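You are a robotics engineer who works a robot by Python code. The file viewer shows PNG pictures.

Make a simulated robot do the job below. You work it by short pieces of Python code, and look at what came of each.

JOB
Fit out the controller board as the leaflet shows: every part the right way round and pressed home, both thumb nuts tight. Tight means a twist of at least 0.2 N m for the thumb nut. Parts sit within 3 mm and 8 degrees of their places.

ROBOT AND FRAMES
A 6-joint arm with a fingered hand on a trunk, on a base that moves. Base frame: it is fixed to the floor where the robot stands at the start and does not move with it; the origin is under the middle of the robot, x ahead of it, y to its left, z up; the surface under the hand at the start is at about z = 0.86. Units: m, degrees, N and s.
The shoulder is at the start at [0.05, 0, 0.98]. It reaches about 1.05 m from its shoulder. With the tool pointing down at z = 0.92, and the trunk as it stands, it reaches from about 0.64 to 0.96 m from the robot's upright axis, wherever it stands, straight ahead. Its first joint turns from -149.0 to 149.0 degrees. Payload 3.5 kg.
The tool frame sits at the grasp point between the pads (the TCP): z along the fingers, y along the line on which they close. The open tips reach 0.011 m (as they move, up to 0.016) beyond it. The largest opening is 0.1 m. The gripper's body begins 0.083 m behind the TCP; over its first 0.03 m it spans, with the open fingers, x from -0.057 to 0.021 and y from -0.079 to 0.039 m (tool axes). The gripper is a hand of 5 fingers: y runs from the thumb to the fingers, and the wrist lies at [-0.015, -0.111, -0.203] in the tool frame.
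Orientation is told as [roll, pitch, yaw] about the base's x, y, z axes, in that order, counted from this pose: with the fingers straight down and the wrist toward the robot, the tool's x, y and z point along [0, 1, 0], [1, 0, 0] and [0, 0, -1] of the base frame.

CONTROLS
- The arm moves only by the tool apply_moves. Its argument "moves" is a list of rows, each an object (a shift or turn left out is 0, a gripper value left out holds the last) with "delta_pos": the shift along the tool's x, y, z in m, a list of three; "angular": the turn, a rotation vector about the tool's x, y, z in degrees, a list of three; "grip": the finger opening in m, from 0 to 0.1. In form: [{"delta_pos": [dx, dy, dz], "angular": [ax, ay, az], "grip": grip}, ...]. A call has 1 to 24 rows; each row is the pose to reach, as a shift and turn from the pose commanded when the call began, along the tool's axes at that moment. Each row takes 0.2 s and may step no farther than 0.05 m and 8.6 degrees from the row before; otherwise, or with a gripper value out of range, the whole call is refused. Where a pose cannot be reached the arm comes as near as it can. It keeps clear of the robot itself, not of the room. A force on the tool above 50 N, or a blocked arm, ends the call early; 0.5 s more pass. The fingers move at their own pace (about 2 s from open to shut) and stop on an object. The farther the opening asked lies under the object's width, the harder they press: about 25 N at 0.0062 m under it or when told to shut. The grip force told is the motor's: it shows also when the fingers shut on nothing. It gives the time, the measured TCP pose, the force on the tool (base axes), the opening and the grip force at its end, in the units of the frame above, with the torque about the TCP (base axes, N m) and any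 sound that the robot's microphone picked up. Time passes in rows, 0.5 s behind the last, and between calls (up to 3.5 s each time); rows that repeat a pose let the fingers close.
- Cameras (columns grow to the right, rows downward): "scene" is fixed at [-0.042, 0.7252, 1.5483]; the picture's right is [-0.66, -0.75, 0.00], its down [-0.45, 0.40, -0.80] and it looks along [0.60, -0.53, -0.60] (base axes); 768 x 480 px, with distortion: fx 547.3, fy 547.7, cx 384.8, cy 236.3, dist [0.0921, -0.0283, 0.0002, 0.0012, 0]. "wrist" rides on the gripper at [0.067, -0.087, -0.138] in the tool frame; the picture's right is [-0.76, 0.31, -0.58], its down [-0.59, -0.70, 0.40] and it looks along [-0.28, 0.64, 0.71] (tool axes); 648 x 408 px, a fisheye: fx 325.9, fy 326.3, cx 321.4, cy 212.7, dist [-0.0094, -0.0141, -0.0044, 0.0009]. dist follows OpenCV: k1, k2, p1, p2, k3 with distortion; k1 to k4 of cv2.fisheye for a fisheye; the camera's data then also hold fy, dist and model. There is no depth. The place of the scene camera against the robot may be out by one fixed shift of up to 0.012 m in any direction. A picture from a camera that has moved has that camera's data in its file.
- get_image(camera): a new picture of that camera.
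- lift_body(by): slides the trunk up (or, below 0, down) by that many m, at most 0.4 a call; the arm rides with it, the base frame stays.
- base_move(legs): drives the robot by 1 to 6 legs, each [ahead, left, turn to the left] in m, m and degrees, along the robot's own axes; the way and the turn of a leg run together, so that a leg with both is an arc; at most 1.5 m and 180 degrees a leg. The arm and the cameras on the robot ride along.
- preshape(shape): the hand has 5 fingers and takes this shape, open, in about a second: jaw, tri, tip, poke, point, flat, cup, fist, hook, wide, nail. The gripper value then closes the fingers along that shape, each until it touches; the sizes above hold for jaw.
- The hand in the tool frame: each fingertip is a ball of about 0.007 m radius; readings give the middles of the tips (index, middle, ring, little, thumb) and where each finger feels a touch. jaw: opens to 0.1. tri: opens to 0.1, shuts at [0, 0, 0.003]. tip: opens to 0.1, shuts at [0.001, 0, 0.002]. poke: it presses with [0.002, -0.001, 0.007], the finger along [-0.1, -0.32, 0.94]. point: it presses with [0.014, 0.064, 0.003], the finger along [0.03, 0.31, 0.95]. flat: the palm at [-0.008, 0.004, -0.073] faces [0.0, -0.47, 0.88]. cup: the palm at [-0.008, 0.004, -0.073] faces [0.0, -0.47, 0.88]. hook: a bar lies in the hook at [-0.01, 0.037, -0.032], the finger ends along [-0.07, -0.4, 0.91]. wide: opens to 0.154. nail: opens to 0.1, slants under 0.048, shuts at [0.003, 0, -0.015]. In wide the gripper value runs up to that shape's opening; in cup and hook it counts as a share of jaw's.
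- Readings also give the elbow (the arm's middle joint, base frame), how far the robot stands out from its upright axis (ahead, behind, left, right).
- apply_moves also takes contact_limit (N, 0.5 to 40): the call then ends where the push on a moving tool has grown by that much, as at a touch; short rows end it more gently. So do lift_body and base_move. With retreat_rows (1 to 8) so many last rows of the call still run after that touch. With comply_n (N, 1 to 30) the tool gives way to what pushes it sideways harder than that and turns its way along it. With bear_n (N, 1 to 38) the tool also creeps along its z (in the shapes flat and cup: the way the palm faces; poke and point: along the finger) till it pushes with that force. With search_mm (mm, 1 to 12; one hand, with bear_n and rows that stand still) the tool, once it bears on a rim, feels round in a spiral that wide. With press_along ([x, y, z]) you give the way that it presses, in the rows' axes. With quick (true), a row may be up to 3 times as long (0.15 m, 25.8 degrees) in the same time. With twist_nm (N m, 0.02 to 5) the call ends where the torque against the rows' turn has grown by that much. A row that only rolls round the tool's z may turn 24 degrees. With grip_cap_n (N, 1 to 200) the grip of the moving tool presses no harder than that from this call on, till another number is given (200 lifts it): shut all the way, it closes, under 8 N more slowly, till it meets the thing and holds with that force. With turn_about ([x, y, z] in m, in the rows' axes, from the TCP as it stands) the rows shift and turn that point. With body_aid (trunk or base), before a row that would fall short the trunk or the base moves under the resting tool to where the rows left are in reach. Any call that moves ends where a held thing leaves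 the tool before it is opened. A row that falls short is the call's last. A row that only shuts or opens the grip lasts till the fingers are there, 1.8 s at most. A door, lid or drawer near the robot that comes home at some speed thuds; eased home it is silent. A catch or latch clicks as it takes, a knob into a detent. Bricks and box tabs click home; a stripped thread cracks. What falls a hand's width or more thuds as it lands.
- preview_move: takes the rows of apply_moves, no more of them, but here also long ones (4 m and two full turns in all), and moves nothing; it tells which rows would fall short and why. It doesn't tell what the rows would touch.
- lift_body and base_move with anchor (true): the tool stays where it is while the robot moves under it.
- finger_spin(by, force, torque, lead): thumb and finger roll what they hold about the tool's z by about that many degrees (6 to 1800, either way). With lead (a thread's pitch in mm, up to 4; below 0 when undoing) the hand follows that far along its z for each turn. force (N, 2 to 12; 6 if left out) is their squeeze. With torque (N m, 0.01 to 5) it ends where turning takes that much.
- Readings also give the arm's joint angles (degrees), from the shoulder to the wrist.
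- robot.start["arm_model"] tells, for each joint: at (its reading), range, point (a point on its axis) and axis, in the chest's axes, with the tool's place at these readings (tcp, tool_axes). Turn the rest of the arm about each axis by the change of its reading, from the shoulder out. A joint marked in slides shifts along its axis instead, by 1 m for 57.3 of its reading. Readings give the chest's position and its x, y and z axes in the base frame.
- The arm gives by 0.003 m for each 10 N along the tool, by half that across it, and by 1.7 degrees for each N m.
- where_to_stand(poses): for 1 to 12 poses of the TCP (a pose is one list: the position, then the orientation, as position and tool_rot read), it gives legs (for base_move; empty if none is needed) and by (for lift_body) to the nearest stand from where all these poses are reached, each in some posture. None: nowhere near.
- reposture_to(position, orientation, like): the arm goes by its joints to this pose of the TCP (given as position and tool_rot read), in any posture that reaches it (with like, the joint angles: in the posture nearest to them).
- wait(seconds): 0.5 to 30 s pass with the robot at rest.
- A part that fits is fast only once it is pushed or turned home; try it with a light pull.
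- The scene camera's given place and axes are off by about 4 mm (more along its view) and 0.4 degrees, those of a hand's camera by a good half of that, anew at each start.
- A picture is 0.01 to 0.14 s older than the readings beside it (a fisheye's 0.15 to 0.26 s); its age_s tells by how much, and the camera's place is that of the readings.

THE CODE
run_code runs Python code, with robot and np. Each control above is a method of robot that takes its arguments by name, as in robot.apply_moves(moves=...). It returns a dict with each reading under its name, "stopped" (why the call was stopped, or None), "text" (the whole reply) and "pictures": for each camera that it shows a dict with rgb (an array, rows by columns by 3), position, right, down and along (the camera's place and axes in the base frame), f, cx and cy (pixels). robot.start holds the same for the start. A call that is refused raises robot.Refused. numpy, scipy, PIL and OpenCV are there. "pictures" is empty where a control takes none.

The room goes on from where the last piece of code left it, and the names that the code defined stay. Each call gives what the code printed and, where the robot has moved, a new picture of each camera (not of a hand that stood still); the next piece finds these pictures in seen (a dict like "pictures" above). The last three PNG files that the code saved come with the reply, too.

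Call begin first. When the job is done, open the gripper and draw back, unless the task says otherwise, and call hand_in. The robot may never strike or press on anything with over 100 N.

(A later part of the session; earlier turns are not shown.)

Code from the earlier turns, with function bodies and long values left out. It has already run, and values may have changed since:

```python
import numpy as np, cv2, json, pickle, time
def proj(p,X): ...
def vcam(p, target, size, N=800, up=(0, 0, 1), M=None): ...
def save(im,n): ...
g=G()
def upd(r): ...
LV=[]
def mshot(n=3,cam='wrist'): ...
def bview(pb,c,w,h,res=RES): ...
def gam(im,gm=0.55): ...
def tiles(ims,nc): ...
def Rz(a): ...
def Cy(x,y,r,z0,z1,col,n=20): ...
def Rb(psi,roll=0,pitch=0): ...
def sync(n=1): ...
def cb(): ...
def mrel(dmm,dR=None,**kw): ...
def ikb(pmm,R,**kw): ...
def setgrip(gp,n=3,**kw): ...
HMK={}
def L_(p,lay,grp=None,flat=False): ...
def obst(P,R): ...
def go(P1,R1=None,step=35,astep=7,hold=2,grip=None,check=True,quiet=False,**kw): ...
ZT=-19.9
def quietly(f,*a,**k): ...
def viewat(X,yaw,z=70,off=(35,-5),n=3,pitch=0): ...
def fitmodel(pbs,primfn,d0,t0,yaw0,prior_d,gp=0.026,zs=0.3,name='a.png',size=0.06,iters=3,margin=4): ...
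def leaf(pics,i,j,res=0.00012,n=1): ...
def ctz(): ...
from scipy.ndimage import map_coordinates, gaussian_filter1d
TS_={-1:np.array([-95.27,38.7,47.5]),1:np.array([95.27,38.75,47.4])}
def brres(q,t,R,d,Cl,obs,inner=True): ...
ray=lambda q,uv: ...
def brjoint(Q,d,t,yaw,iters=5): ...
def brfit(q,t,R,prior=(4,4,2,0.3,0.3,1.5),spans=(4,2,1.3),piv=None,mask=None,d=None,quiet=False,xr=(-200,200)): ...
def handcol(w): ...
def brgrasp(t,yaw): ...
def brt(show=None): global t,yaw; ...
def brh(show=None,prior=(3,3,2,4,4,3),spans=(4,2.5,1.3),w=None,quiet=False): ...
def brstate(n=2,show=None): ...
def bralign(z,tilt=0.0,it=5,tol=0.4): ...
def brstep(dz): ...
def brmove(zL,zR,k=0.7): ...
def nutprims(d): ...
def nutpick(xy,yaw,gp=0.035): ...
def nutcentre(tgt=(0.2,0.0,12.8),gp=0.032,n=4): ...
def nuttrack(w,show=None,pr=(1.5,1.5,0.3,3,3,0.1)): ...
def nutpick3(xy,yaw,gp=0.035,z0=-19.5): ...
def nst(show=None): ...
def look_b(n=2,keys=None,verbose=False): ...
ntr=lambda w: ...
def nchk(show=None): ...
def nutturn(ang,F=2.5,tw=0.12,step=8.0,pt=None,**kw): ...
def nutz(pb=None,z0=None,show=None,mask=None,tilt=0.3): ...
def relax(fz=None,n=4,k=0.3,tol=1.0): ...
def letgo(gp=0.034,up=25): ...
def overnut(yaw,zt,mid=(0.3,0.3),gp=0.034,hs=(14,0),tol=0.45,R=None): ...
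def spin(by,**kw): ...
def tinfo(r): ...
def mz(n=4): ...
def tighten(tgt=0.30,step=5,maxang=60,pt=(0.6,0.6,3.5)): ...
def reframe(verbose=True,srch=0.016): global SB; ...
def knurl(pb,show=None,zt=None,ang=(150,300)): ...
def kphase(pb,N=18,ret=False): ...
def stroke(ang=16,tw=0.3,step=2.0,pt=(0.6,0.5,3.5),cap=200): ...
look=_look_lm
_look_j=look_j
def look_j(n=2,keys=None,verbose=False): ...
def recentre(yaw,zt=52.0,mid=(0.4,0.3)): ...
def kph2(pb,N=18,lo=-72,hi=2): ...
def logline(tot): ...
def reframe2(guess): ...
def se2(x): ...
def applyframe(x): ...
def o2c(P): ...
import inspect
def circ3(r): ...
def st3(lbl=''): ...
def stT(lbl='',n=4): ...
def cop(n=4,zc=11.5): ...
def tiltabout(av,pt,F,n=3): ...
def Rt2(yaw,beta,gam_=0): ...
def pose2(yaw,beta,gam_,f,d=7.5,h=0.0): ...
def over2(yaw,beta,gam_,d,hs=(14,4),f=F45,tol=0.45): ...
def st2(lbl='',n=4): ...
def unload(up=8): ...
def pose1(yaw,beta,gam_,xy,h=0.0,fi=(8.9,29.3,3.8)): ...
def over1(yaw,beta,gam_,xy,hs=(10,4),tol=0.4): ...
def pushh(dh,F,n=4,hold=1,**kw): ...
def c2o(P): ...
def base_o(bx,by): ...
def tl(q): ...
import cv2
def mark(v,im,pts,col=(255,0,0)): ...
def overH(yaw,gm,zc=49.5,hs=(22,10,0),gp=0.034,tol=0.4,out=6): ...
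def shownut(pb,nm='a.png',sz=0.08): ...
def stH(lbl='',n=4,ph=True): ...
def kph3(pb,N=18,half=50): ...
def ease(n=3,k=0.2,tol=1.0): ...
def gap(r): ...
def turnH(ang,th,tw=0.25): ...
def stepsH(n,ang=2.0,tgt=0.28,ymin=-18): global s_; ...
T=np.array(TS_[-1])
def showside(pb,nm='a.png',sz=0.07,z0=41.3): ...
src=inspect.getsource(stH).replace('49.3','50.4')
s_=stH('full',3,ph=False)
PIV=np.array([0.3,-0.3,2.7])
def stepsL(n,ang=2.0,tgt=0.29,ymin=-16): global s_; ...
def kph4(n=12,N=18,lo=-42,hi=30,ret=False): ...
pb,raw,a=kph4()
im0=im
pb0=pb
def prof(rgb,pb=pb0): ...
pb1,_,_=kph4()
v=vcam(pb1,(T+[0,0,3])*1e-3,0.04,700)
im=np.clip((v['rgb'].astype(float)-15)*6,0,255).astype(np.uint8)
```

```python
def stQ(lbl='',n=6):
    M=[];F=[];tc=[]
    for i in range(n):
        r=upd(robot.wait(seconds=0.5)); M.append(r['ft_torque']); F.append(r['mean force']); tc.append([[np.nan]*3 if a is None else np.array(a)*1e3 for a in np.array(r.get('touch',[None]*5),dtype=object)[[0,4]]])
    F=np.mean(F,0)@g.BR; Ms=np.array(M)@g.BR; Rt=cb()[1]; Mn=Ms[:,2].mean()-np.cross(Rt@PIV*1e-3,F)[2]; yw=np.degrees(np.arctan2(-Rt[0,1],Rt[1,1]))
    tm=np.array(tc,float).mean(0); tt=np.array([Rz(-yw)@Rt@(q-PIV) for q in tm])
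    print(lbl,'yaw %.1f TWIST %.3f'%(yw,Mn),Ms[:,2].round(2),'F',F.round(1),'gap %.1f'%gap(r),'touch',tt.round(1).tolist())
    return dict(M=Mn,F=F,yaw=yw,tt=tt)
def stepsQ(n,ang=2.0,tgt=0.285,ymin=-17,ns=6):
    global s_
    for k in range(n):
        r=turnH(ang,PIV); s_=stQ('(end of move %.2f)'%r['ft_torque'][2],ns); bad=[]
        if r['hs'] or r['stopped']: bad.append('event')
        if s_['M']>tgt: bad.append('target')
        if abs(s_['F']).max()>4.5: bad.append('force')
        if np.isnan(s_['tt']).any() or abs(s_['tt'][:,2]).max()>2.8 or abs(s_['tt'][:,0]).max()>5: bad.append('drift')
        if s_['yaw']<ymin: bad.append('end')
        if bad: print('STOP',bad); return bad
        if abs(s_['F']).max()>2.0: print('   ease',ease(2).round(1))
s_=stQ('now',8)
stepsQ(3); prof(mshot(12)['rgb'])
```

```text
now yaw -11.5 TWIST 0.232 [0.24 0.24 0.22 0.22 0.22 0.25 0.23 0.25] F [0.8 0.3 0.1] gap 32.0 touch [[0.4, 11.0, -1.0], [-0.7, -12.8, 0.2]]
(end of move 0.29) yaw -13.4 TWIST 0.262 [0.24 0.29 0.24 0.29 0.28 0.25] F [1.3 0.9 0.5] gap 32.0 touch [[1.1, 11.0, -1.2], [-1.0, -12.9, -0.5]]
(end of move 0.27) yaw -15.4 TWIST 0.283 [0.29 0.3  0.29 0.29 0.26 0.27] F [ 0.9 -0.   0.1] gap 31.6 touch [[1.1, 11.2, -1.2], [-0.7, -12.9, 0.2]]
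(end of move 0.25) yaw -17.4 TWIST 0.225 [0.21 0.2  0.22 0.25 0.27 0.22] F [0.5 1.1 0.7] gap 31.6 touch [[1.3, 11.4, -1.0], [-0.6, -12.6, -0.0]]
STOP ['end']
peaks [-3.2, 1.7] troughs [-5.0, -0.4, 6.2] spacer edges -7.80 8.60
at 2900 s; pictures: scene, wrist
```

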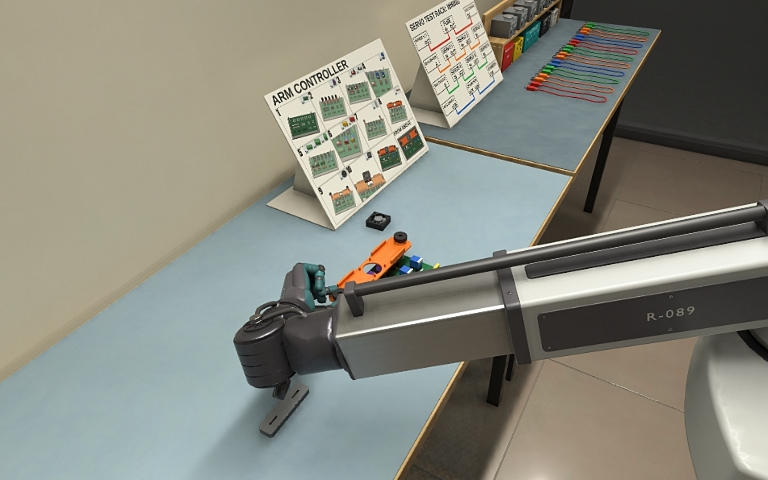

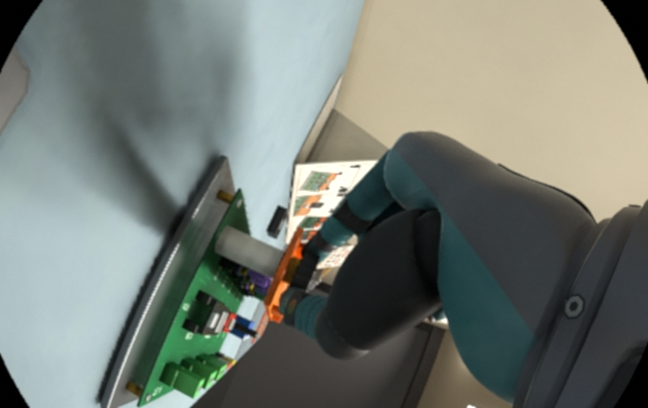

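```python
r=turnH(-4,PIV,tw=0.5); s_=stQ('back',4)
if s_['M']>0.08: r=turnH(-min(3.5,s_['M']/0.028-1),PIV,tw=0.5); s_=stQ('back',4)
for cap in (18,11,6):
    r=setgrip(0.0,3,grip_cap_n=cap); print(cap,'gap %.1f'%gap(r),tinfo(r))
r=setgrip(0.033,6); print(tinfo(r))
r=mrel([-2,0,24],step=0.004,contact_limit=2.5,quiet=True); print(r['stopped']); sync(1)
```

```text
back yaw -13.9 TWIST 0.108 [0.1  0.13 0.1  0.1 ] F [ 0.8 -0.5  0.4] gap 32.8 touch [[0.3, 11.4, -1.1], [-0.7, -12.7, -0.3]]
back yaw -11.1 TWIST 0.061 [0.07 0.02 0.09 0.06] F [ 0.8 -0.6 -0.1] gap 33.0 touch [[0.1, 11.7, -1.0], [-0.9, -12.0, -0.3]]
18 gap 34.1 gf 18.8 w 14.5 F [ 1.6 -2.6  2.2] M [-0.04, -0.13, -0.02] touch [[5.2, 10.9, 4.3], None, [1.6, -12.9, 2.8]]
11 gap 32.9 gf 11.3 w 22.4 F [ 1.7  0.  -0.3] M [0.03, -0.03, -0.01] touch [[2.2, 11.1, 4.3], None, [0.1, -13.5, 1.5]]
6 gap 34.9 gf 5.9 w 17.8 F [-0.3  0.4 -2.8] M [0.0, -0.02, -0.03] touch [[0.4, 11.1, 2.6], None, [-1.7, -12.9, 1.5]]
gf 0.0 w 34.5 F [-0.  -0.8 -0.5] M [-0.01, 0.02, 0.01] touch [None, None, None]
None
at 2914 s; pictures: scene, wrist
```

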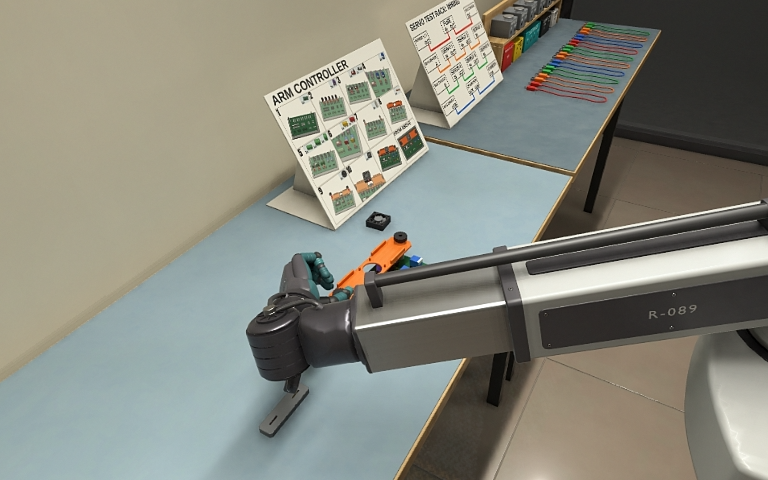

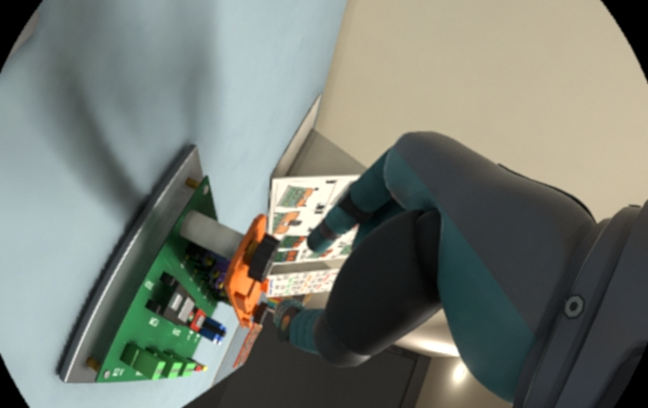

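```python
go(cb()[0]+[0,0,30],quiet=True)
R=Rt2(0,0,-68)
for P in (np.array([-40.,55,108]),np.array([75.,58,100])):
    print(ikb(P,R)); 
    if ikb(P,R)['ok']: go(P,R,quiet=True)
T=np.array(TS_[1]); g.joff=np.zeros(3)
for i in range(2): pb=_look_j(6,verbose=True)
print(pb['position']*1e3); showside(pb,z0=41.0)
```

```text
{'yaw': 23.9, 'el': -12.2, 'L': 0.564, 'bend': 75.2, 'ok': True}
{'yaw': 12.2, 'el': -14.0, 'L': 0.527, 'bend': 63.7, 'ok': True}
joint [ 0.94  0.49 -1.2   0.26 -0.12 -0.15] sd [0.18 0.14 0.11 0.07 0.09 0.09] 156 ['K1', 'K2', 'A10', 'A20']
joint [ 0.93  0.5  -1.2   0.25 -0.11 -0.14] sd [0.18 0.14 0.11 0.07 0.09 0.09] 157 ['K1', 'K2', 'A10', 'A20']
[-77.5562 -25.5519  93.9944]
at 2917 s; pictures: scene, wrist, a.png
```

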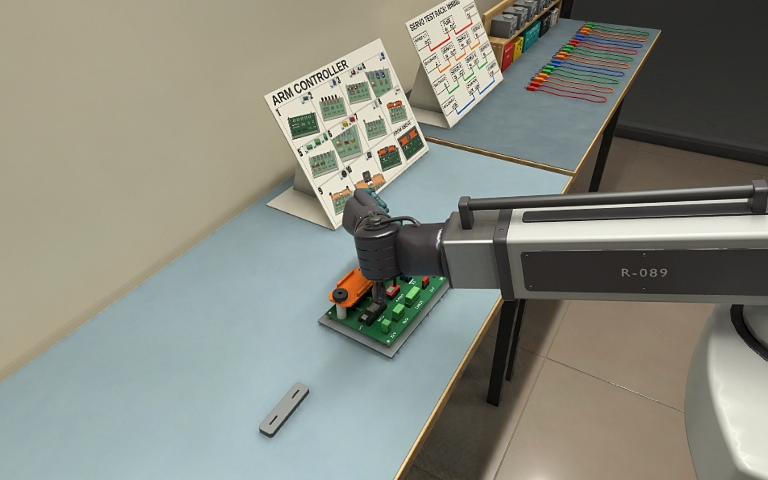

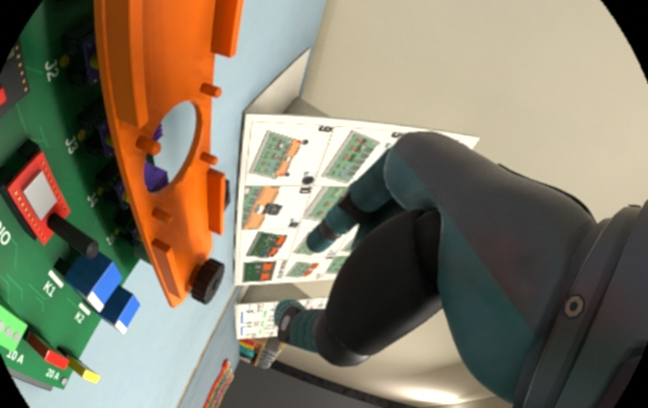

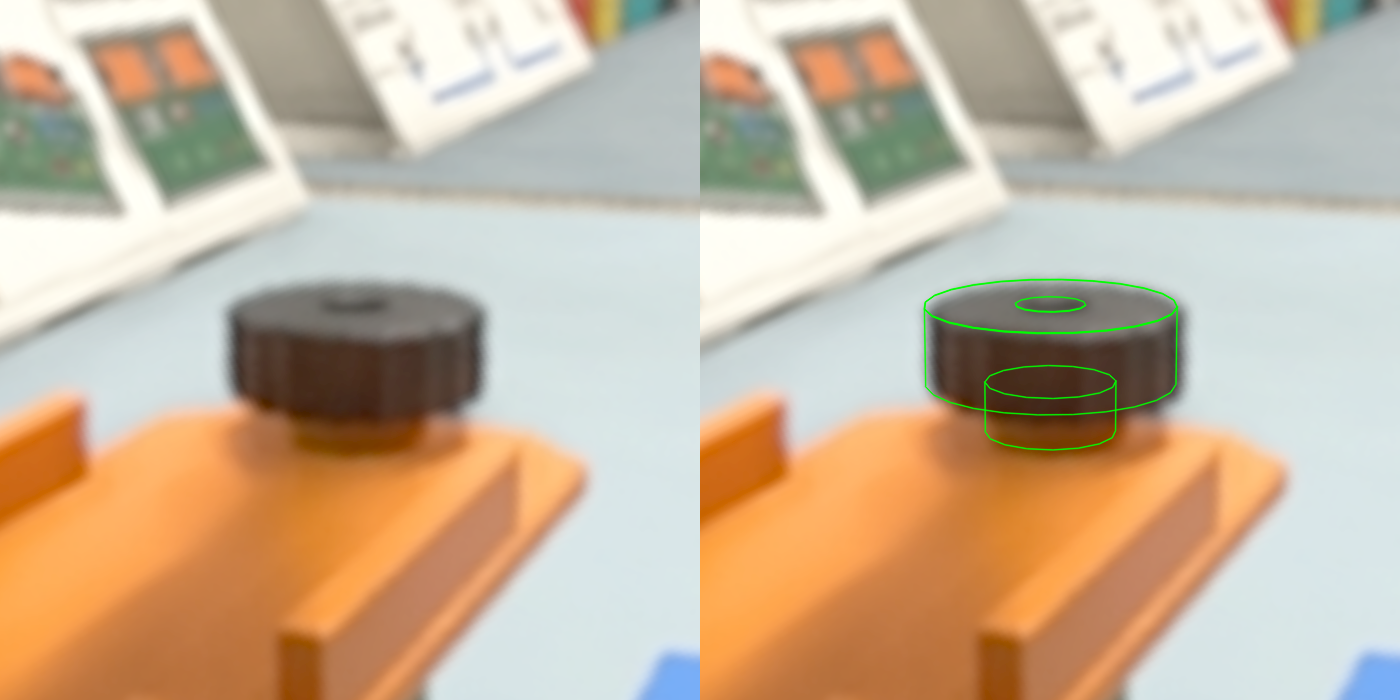

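```python
go(np.array([60.,85,135]),Rt2(8,0,-35),quiet=True); go(np.array([60.,90,140]),Rb(25),quiet=True)
FAN0=o2c([183,147]); print(FAN0); xx=reframe(srch=0.005)
ims=[leaf(list(LV),2,c) for c in (1,2,3)]
print([getattr(i,'shape',None) for i in ims])
save(np.hstack(ims),'a.png')
```

```text
[185.2577 148.4742]
board moved [-0.02 -0.02 -0.02] n 13 res 0.14
[np.float64(0.209), np.float64(0.232), np.float64(0.237)]
[np.float64(0.21)]
[np.float64(0.208), np.float64(0.231)]
[None, None, None]
Traceback (most recent call last):
  File "code387", line 5, in <module>
    save(np.hstack(ims),'a.png')
    ~~~~^^^^^^^^^^^^^^^^^^^^^^^^
TypeError: Cannot handle this data type: (1, 1, 817, 3), |u1
at 2921 s; pictures: scene, wrist
```

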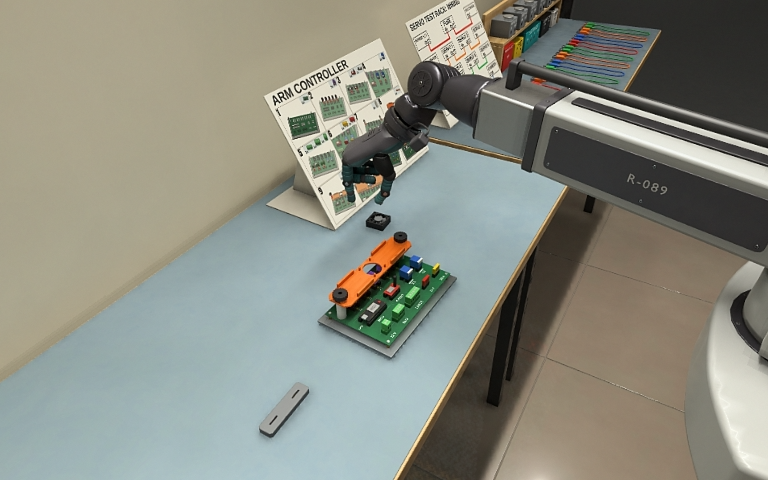

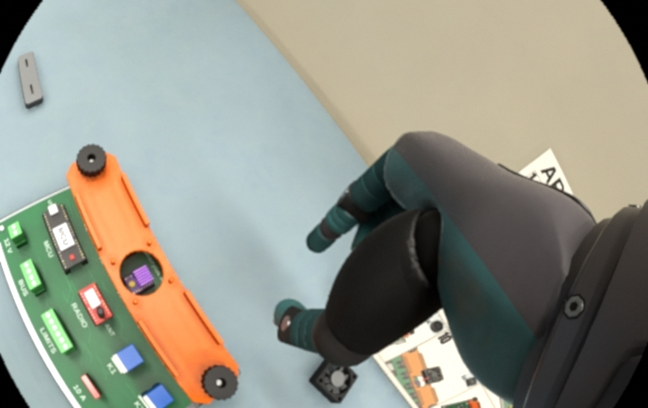

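```python
print([len(i) for i in ims],[[a.shape for a in i] for i in ims])
L3=[i[0] for i in ims]; H=min(a.shape[0] for a in L3)
save(np.hstack([cv2.resize(a,(int(a.shape[1]*700/a.shape[0]),700),interpolation=cv2.INTER_AREA) for a in L3]),'a.png')
```

```text
[1, 1, 1] [[(717, 817, 3)], [(717, 817, 3)], [(717, 817, 3)]]
at 2921 s; pictures: none, as the robot has not moved
```

```python
from PIL import Image
Image.fromarray(np.hstack([L3[0],L3[1]])).save('l1.png'); Image.fromarray(L3[2]).save('l2.png')
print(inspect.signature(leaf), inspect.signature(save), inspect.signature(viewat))
```

```text
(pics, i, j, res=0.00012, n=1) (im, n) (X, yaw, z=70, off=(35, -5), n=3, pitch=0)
at 2921 s; pictures: l1.png, l2.png
```

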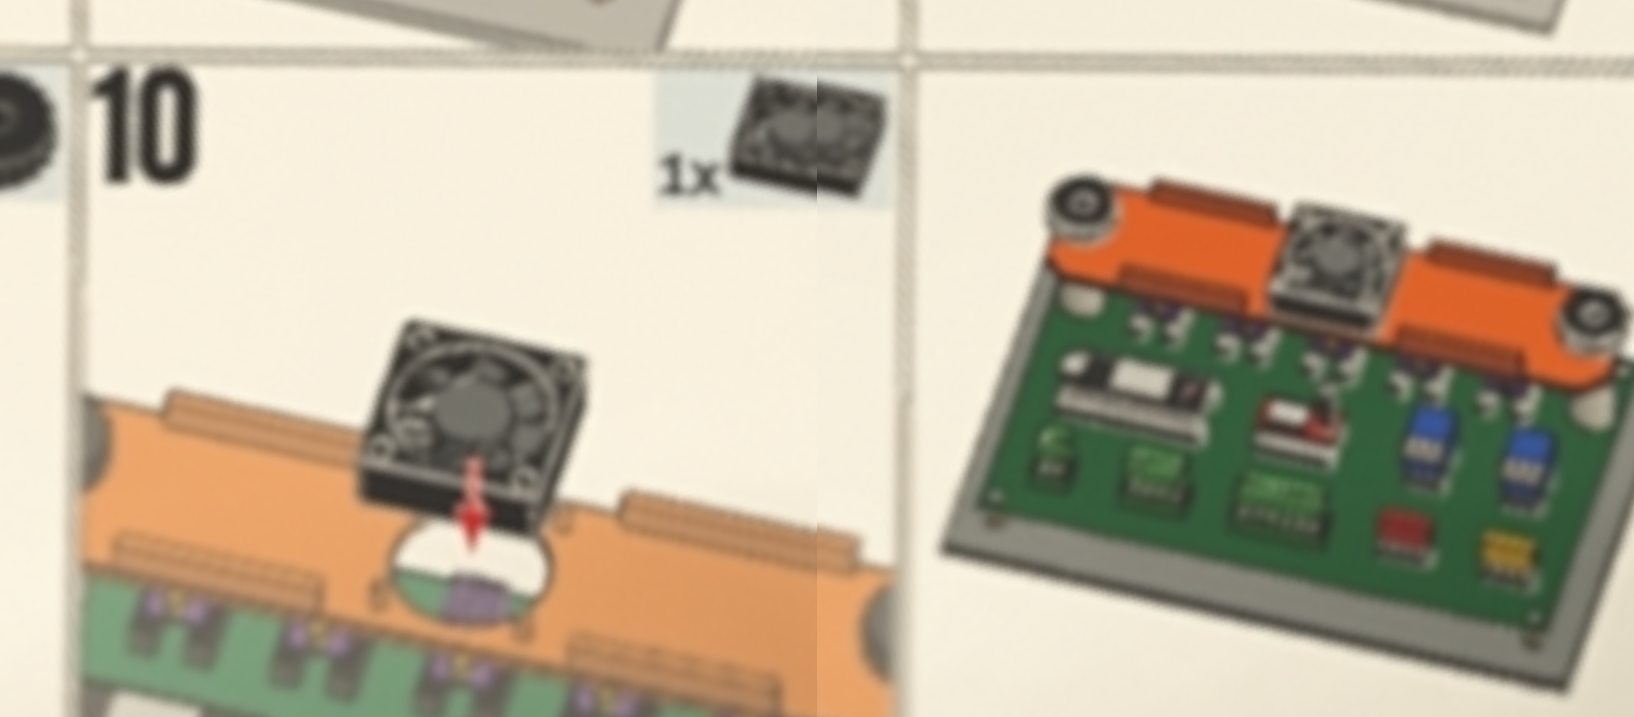

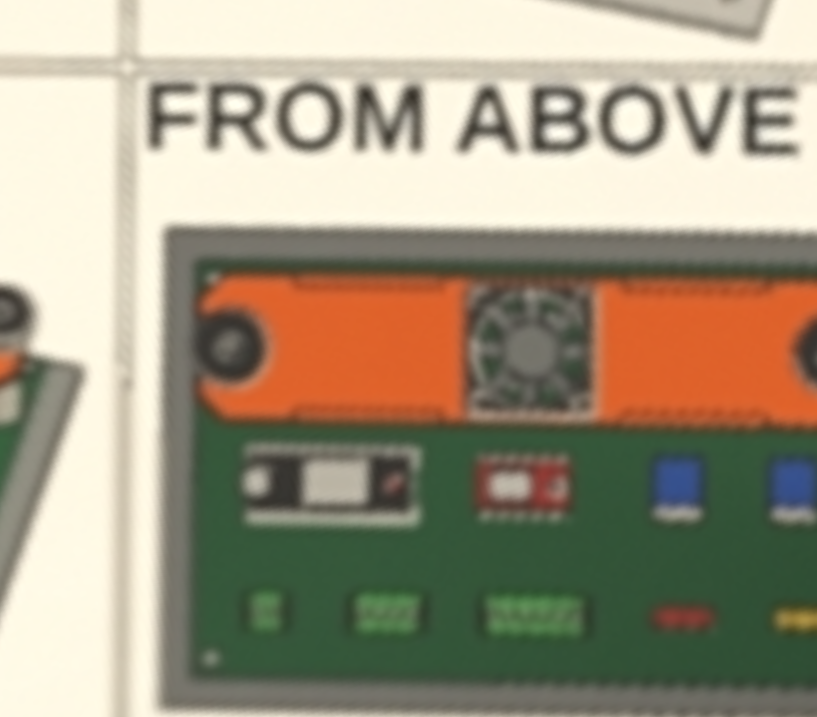

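```python
import linecache
ks=[k for k in linecache.cache if k.startswith('code')]
def srcs(pat,lim=1800,last=None):
    out=[]
    for k in ks:
        L=linecache.cache[k]
        if len(L)<3: continue
        s=''.join(L[2])
        if pat(k,s): out.append((k,s))
    for k,s in out[-last if last else 0:]: print('#####',k); print(s[:lim])
srcs(lambda k,s: 4<len(k) and k[4:].isdigit() and 245<int(k[4:])<282 and ('shut(' in s or 'preshape' in s),1500)
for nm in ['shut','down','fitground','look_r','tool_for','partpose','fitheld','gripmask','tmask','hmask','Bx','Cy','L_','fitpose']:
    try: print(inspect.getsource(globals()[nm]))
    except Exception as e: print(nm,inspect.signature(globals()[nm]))
```

```text
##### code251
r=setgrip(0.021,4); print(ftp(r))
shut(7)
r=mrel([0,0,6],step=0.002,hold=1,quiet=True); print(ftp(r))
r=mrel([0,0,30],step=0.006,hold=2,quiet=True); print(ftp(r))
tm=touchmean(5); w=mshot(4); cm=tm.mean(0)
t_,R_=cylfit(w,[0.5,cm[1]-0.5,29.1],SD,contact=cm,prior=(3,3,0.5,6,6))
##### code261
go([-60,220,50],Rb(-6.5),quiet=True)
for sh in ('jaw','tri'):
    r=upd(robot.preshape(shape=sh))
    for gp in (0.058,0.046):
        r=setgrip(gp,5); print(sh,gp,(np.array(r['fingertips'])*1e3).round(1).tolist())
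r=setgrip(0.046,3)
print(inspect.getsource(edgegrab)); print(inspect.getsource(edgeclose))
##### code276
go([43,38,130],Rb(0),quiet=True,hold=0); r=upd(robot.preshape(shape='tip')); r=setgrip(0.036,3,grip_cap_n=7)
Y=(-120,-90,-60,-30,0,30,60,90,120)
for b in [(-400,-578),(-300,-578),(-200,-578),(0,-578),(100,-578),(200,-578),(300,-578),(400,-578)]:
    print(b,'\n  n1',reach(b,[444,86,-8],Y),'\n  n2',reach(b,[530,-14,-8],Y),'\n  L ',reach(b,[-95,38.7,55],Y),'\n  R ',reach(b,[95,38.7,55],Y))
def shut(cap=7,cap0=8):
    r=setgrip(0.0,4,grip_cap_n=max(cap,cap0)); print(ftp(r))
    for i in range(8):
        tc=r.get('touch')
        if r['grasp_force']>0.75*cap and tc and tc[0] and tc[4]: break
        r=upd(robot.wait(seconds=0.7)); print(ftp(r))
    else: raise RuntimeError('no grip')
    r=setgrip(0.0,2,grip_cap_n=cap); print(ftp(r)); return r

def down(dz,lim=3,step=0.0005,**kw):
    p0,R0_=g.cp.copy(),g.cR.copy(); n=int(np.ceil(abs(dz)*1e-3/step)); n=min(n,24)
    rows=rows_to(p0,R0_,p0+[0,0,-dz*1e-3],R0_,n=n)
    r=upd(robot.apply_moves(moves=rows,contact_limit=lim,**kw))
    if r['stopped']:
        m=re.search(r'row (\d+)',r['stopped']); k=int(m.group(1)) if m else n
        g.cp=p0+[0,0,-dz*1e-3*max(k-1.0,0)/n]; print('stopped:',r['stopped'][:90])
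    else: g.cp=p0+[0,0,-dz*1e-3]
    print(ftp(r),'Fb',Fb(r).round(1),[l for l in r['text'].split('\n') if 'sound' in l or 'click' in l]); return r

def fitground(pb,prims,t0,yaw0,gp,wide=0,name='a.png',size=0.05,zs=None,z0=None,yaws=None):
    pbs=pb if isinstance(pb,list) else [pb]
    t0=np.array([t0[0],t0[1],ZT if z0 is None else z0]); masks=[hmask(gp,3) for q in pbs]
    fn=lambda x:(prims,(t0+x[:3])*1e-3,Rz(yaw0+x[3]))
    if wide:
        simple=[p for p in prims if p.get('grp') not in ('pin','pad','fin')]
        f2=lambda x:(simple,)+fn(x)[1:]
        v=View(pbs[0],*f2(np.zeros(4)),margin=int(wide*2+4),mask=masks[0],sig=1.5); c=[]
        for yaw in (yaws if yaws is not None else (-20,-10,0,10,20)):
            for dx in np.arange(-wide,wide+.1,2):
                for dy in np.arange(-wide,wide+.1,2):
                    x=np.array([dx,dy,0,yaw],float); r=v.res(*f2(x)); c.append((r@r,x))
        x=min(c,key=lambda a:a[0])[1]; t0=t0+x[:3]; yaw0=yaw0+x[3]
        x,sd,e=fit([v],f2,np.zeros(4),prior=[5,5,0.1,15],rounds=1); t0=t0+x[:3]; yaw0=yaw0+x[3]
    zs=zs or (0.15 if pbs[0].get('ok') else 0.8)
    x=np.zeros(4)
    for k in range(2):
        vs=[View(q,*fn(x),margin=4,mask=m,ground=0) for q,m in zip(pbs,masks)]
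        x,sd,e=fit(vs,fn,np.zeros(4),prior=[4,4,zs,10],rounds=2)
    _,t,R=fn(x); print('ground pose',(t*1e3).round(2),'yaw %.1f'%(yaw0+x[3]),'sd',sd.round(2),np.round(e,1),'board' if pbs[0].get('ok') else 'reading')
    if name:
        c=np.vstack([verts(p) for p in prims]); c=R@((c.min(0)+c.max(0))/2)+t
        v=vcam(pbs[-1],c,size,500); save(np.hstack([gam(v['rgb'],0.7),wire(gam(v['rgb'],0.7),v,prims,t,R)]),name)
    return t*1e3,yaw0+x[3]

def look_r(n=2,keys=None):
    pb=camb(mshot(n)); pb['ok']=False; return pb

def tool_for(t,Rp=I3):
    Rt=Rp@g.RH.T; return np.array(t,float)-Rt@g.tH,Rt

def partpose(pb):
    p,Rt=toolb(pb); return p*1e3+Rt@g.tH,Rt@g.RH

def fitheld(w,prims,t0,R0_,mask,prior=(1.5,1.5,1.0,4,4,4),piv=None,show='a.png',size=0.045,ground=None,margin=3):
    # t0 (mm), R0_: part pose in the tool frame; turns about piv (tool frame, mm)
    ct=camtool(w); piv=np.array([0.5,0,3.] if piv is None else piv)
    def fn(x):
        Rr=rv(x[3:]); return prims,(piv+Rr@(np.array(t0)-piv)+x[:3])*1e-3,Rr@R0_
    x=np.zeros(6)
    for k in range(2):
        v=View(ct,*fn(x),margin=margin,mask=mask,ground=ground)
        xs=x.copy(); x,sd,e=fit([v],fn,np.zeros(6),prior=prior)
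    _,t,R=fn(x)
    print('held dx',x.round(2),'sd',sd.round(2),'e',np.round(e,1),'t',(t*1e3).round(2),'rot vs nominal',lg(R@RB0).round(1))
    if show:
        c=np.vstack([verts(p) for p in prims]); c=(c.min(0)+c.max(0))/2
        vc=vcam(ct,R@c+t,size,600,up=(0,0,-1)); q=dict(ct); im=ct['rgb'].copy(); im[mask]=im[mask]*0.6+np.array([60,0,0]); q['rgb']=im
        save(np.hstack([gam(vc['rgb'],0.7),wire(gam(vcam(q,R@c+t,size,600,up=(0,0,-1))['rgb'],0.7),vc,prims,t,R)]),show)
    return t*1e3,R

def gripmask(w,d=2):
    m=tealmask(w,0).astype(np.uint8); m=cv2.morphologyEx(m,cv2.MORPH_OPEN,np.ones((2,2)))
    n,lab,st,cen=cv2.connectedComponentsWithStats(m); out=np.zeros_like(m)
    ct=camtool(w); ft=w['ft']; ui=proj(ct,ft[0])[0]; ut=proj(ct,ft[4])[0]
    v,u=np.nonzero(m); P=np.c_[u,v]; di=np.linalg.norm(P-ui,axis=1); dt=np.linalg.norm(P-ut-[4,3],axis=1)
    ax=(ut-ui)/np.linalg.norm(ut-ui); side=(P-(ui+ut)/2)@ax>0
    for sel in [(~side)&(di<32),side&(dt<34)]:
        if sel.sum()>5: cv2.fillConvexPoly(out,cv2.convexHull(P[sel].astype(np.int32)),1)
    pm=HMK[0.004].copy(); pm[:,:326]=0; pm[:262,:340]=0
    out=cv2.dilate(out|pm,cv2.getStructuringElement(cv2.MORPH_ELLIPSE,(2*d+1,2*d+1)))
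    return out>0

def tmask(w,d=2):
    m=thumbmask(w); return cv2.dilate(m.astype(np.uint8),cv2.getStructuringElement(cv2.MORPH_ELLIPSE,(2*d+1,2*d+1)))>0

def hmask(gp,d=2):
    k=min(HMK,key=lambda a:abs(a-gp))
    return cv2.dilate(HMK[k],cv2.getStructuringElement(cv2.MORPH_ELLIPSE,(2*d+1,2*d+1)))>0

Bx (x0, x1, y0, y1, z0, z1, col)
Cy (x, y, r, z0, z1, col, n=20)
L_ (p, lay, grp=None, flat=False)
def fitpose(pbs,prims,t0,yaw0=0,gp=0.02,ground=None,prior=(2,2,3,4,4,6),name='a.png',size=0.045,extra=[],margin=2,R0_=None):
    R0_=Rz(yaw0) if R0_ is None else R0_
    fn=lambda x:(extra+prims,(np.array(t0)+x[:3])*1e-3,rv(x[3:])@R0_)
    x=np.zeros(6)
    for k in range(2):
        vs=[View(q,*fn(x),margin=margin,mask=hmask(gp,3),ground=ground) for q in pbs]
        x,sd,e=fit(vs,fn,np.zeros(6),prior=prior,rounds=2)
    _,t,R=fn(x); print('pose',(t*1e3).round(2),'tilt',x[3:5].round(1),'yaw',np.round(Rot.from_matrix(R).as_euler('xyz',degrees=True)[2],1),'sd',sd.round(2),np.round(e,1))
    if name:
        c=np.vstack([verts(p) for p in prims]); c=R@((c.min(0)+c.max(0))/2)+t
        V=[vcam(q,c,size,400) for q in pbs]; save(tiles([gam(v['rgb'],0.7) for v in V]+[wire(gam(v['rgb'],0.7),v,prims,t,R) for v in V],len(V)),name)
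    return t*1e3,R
at 2921 s; pictures: none, as the robot has not moved
```

```python
srcs(lambda k,s: k[4:].isdigit() and 262<=int(k[4:])<=268,1700)
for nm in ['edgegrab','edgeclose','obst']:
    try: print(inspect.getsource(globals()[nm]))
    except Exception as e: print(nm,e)
print(sorted(HMK), ZT)
```

```text
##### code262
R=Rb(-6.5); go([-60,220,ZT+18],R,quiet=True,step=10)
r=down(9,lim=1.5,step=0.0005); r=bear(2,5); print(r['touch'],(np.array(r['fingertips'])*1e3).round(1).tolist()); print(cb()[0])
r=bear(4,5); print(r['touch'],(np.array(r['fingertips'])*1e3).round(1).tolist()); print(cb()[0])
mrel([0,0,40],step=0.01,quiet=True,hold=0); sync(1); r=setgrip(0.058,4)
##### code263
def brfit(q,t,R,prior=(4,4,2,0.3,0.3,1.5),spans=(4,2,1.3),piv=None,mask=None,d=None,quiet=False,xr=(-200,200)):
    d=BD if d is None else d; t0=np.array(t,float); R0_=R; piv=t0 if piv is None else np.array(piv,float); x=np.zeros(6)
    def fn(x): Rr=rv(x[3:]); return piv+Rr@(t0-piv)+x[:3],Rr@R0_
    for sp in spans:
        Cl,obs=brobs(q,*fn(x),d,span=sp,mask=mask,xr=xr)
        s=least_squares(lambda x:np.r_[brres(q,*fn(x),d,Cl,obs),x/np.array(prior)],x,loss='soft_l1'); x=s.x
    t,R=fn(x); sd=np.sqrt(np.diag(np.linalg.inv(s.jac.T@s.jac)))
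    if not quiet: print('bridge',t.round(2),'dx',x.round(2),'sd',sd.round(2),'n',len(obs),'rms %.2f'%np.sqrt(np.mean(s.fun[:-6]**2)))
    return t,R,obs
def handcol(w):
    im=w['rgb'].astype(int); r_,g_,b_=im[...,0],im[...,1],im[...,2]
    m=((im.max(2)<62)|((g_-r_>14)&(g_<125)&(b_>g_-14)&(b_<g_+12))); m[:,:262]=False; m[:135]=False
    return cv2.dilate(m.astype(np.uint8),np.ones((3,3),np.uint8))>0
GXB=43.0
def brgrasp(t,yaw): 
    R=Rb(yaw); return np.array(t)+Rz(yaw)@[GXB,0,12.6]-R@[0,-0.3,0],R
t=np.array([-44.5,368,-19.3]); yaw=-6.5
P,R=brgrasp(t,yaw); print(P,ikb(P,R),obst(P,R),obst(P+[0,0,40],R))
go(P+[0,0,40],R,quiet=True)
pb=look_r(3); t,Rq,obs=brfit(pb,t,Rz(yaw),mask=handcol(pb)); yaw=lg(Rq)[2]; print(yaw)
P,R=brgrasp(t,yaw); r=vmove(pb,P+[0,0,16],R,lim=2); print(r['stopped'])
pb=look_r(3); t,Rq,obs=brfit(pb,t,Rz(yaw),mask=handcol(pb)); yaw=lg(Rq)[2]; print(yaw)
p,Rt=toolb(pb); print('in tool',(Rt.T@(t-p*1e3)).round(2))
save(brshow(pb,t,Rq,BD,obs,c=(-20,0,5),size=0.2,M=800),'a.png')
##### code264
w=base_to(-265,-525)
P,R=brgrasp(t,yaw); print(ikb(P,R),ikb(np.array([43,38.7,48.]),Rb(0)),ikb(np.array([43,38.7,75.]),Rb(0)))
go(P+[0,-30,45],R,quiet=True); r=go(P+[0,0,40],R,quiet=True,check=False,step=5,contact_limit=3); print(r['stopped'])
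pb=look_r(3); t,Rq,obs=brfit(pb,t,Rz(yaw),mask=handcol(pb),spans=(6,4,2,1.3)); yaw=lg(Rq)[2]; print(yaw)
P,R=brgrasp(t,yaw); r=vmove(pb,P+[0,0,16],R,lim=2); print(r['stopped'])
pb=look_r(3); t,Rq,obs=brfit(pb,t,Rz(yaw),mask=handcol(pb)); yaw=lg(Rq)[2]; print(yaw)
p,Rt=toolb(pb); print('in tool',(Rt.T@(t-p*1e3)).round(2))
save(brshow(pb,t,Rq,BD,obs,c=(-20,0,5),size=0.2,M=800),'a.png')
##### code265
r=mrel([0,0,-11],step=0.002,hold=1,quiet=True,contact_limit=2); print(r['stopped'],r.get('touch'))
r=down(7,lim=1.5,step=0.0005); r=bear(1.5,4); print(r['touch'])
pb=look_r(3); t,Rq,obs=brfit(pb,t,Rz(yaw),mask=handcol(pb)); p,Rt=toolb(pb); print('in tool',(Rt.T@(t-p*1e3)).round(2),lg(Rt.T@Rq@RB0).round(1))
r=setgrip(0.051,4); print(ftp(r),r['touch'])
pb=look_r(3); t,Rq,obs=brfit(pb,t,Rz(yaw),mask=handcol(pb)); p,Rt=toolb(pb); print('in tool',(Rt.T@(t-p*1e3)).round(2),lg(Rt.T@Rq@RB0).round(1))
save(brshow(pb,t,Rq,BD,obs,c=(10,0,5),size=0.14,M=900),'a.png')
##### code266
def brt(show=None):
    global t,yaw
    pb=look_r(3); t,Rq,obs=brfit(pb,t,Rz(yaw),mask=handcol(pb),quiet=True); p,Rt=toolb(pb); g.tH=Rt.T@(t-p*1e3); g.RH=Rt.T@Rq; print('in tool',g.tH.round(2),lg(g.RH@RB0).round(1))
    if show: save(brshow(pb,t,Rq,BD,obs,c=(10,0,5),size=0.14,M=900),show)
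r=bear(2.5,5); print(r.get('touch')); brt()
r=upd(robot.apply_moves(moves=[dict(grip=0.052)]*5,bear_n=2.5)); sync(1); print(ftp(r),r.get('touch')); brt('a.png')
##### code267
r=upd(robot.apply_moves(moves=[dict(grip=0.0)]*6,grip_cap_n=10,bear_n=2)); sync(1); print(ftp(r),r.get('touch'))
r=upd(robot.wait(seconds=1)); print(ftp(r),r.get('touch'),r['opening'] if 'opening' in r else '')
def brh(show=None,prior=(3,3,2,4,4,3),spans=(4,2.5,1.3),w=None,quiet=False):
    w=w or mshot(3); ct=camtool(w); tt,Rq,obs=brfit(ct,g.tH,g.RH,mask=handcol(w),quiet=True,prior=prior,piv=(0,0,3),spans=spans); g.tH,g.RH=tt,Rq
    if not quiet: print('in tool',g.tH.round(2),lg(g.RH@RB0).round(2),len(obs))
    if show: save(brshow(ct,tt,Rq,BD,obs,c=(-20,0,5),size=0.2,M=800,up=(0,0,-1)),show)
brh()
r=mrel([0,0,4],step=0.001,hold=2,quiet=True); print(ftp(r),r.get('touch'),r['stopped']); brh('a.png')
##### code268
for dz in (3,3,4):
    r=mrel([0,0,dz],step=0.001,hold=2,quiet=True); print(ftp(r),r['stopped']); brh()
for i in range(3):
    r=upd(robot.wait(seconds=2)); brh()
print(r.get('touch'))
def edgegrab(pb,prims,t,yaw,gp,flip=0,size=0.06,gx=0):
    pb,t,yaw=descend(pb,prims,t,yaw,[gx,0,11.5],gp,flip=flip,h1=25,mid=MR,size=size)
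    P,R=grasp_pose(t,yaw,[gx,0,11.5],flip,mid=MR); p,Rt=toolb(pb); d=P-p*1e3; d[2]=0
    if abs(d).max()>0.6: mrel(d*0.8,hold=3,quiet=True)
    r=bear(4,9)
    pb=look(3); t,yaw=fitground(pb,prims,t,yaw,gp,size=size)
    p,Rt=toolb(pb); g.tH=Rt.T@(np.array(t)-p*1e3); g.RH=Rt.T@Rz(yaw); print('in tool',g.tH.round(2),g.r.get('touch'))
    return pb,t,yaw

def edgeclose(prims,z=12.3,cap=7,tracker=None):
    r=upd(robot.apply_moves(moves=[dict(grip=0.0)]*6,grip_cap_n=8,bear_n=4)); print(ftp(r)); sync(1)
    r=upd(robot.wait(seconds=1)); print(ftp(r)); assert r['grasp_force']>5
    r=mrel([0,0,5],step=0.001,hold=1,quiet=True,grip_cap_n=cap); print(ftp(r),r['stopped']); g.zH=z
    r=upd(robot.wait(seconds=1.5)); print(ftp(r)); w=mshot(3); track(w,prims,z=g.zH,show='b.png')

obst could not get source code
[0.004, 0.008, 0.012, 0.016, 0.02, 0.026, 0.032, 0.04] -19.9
at 2921 s; pictures: none, as the robot has not moved
```

```python
r=upd(robot.preshape(shape='tri')); r=setgrip(0.052,4,grip_cap_n=8)
FV=[]
for yaw,z,off in [(40,62,(25,10)),(0,45,(30,10)),(-40,45,(30,10))]:
    R=Rb(yaw); P=np.array([FAN0[0],FAN0[1],z])-R@[off[0],off[1],0]; print(yaw,P.round(0),ikb(P,R),obst(P,R))
    try:
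        go(np.r_[P[:2],max(cb()[0][2],z)],R,quiet=True); go(P,R,quiet=True); q=look(5); FV.append(q); print(q['ok'])
    except RuntimeError as e: print(e)
save(tiles([gam(vcam(q,[FAN0[0]*1e-3,FAN0[1]*1e-3,-0.013],0.075,600)['rgb'],0.5) for q in FV],3),'f1.png')
```

```text
40 [211. 157.  62.] {'yaw': -26.0, 'el': -4.3, 'L': 0.683, 'bend': 70.5, 'ok': True} 19.53381786632021
False
0 [215. 138.  45.] {'yaw': -22.5, 'el': -6.4, 'L': 0.611, 'bend': 49.2, 'ok': True} 44.54905778232566
False
-40 [202. 122.  45.] {'yaw': -14.3, 'el': -6.6, 'L': 0.588, 'bend': 52.1, 'ok': True} 59.70364511217908
False
at 2932 s; pictures: scene, wrist, f1.png
```

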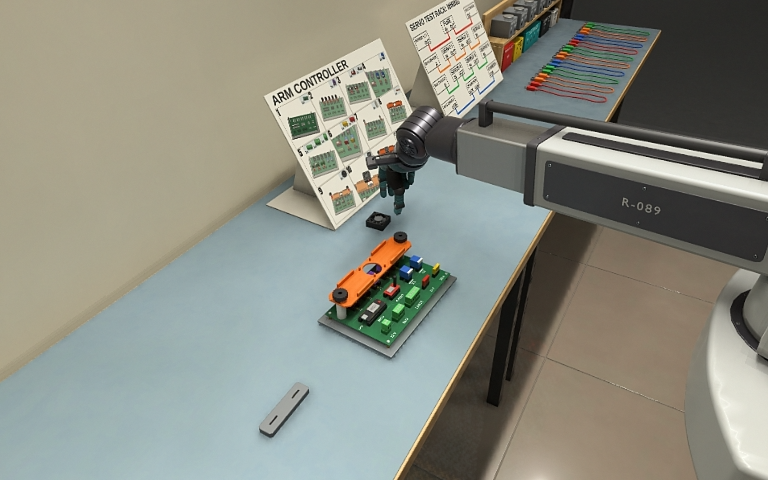

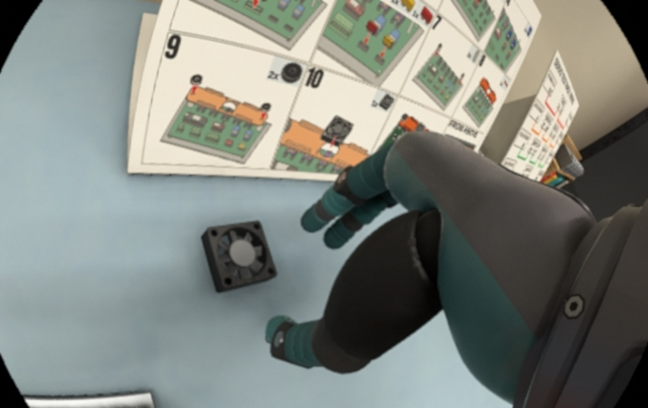

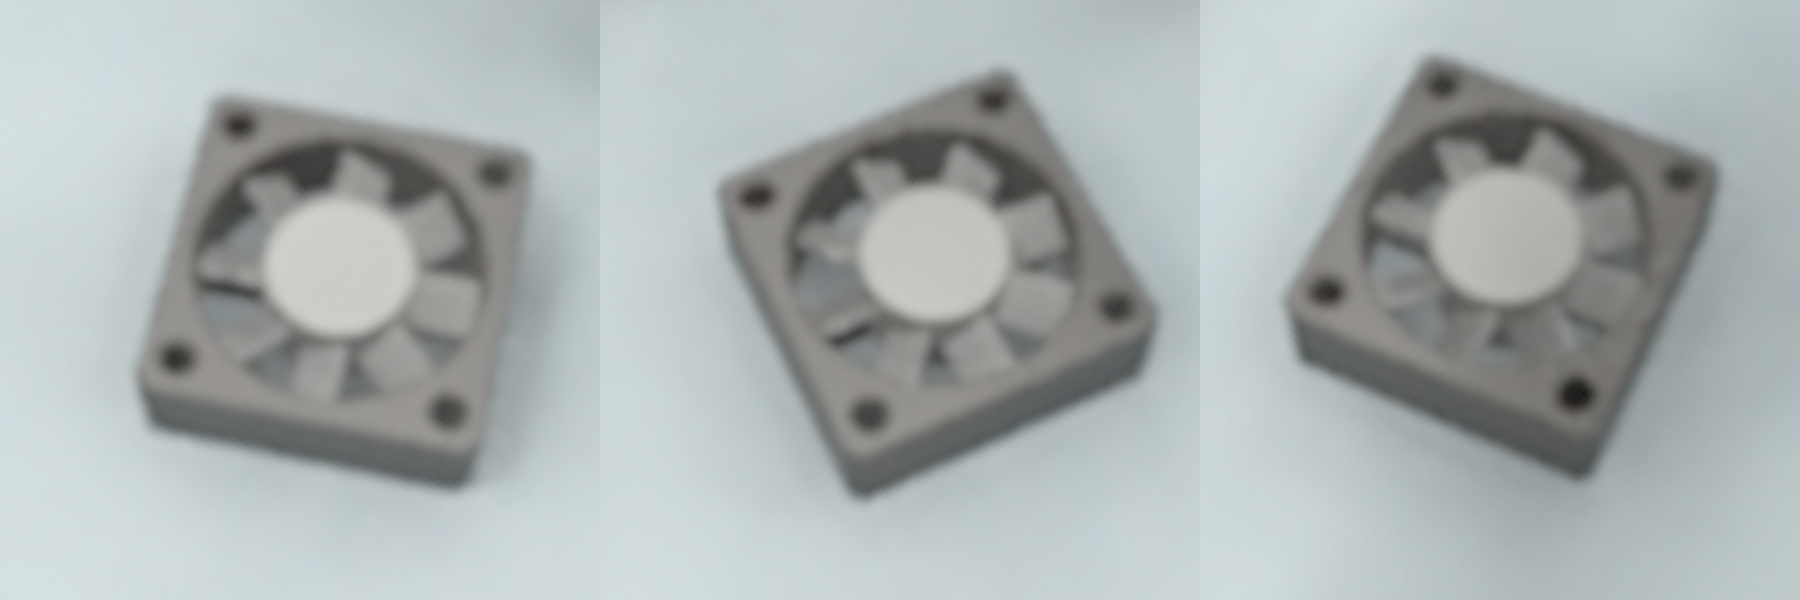

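```python
def fanprims(d):
    w,h,c,rr,rh,zh,p,hr=d; P=[]
    poly=[]
    for k,(sx,sy) in enumerate([(1,1),(-1,1),(-1,-1),(1,-1)]):
        for a in np.radians(90*k+np.array([0,45,90])): poly.append([sx*(w-c)+c*np.cos(a),sy*(w-c)+c*np.sin(a)])
    poly=np.array(poly)*1e-3
    b=Cy(0,0,w,0,h,(35,35,35)); b['poly']=poly; P.append(L_(b,0,'frame'))
    b=Cy(0,0,w,h-0.05,h,(60,58,55)); b['poly']=poly; P.append(L_(b,1,'top',True))
    P.append(L_(Cy(0,0,rr,h,h+0.02,(55,55,55),28),2,'ring',True))
    P.append(L_(Cy(0,0,rh,h+zh,h+zh+0.02,(130,128,120),24),3,'hub',True))
    for sx in (-1,1):
        for sy in (-1,1): P.append(L_(Cy(sx*p,sy*p,hr,h,h+0.03,(10,10,10),12),3,'hole',True))
    return P
im=[gam(bview(q,[FAN0[0]*1e-3,FAN0[1]*1e-3,-0.0095],0.07,500),0.5) if 0 else None for q in FV]
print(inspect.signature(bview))
def topdown(q,c,z,half=35,N=560):
    s=np.linspace(-half,half,N); X,Y=np.meshgrid(c[0]+s,c[1]-s); U=proj(q,np.c_[X.ravel(),Y.ravel(),np.full(X.size,z)]*1e-3).astype(np.float32)
    return cv2.remap(q['rgb'],U[:,0].reshape(N,N),U[:,1].reshape(N,N),cv2.INTER_CUBIC)
save(np.hstack([gam(topdown(q,FAN0,-9.0),0.5) for q in FV]),'f2.png')
```

```text
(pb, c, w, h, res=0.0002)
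at 2932 s; pictures: f2.png
```

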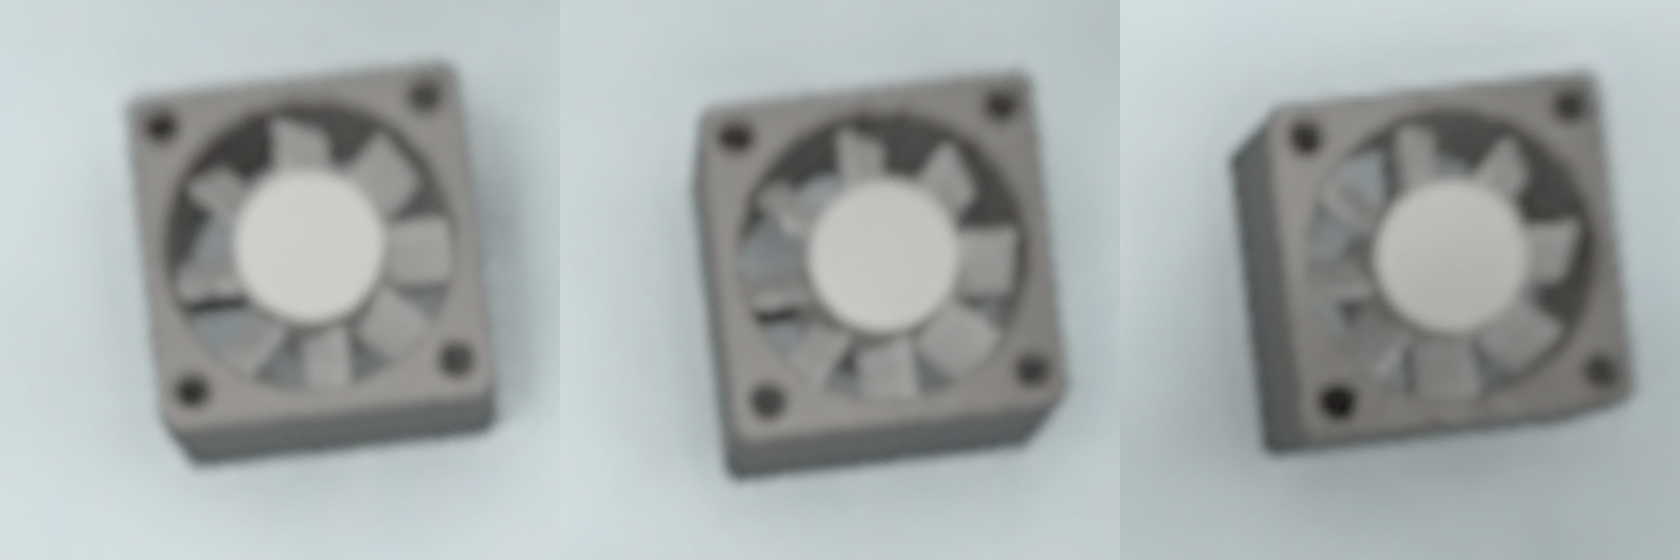

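```python
xf=fitmodel(FV,fanprims,[20.6,10.5,1.5,18.3,9.5,0,16.6,2.0],[FAN0[0]+5,FAN0[1]+3,ZT],6.7,[1,2,0.7,1,1,0.5,0.5,0.5],gp=0.04,zs=0.3,name='f3.png',size=0.07)
```

```text
pose [190.22 151.4  -24.38   6.75] dims [20.84 14.92  1.84 18.34  9.27  0.37 16.61  2.25] sd [0.03 0.12 0.1  0.05 0.02 0.07 0.03 0.04] [4.  3.6 3.8]
at 2932 s; pictures: f3.png
```

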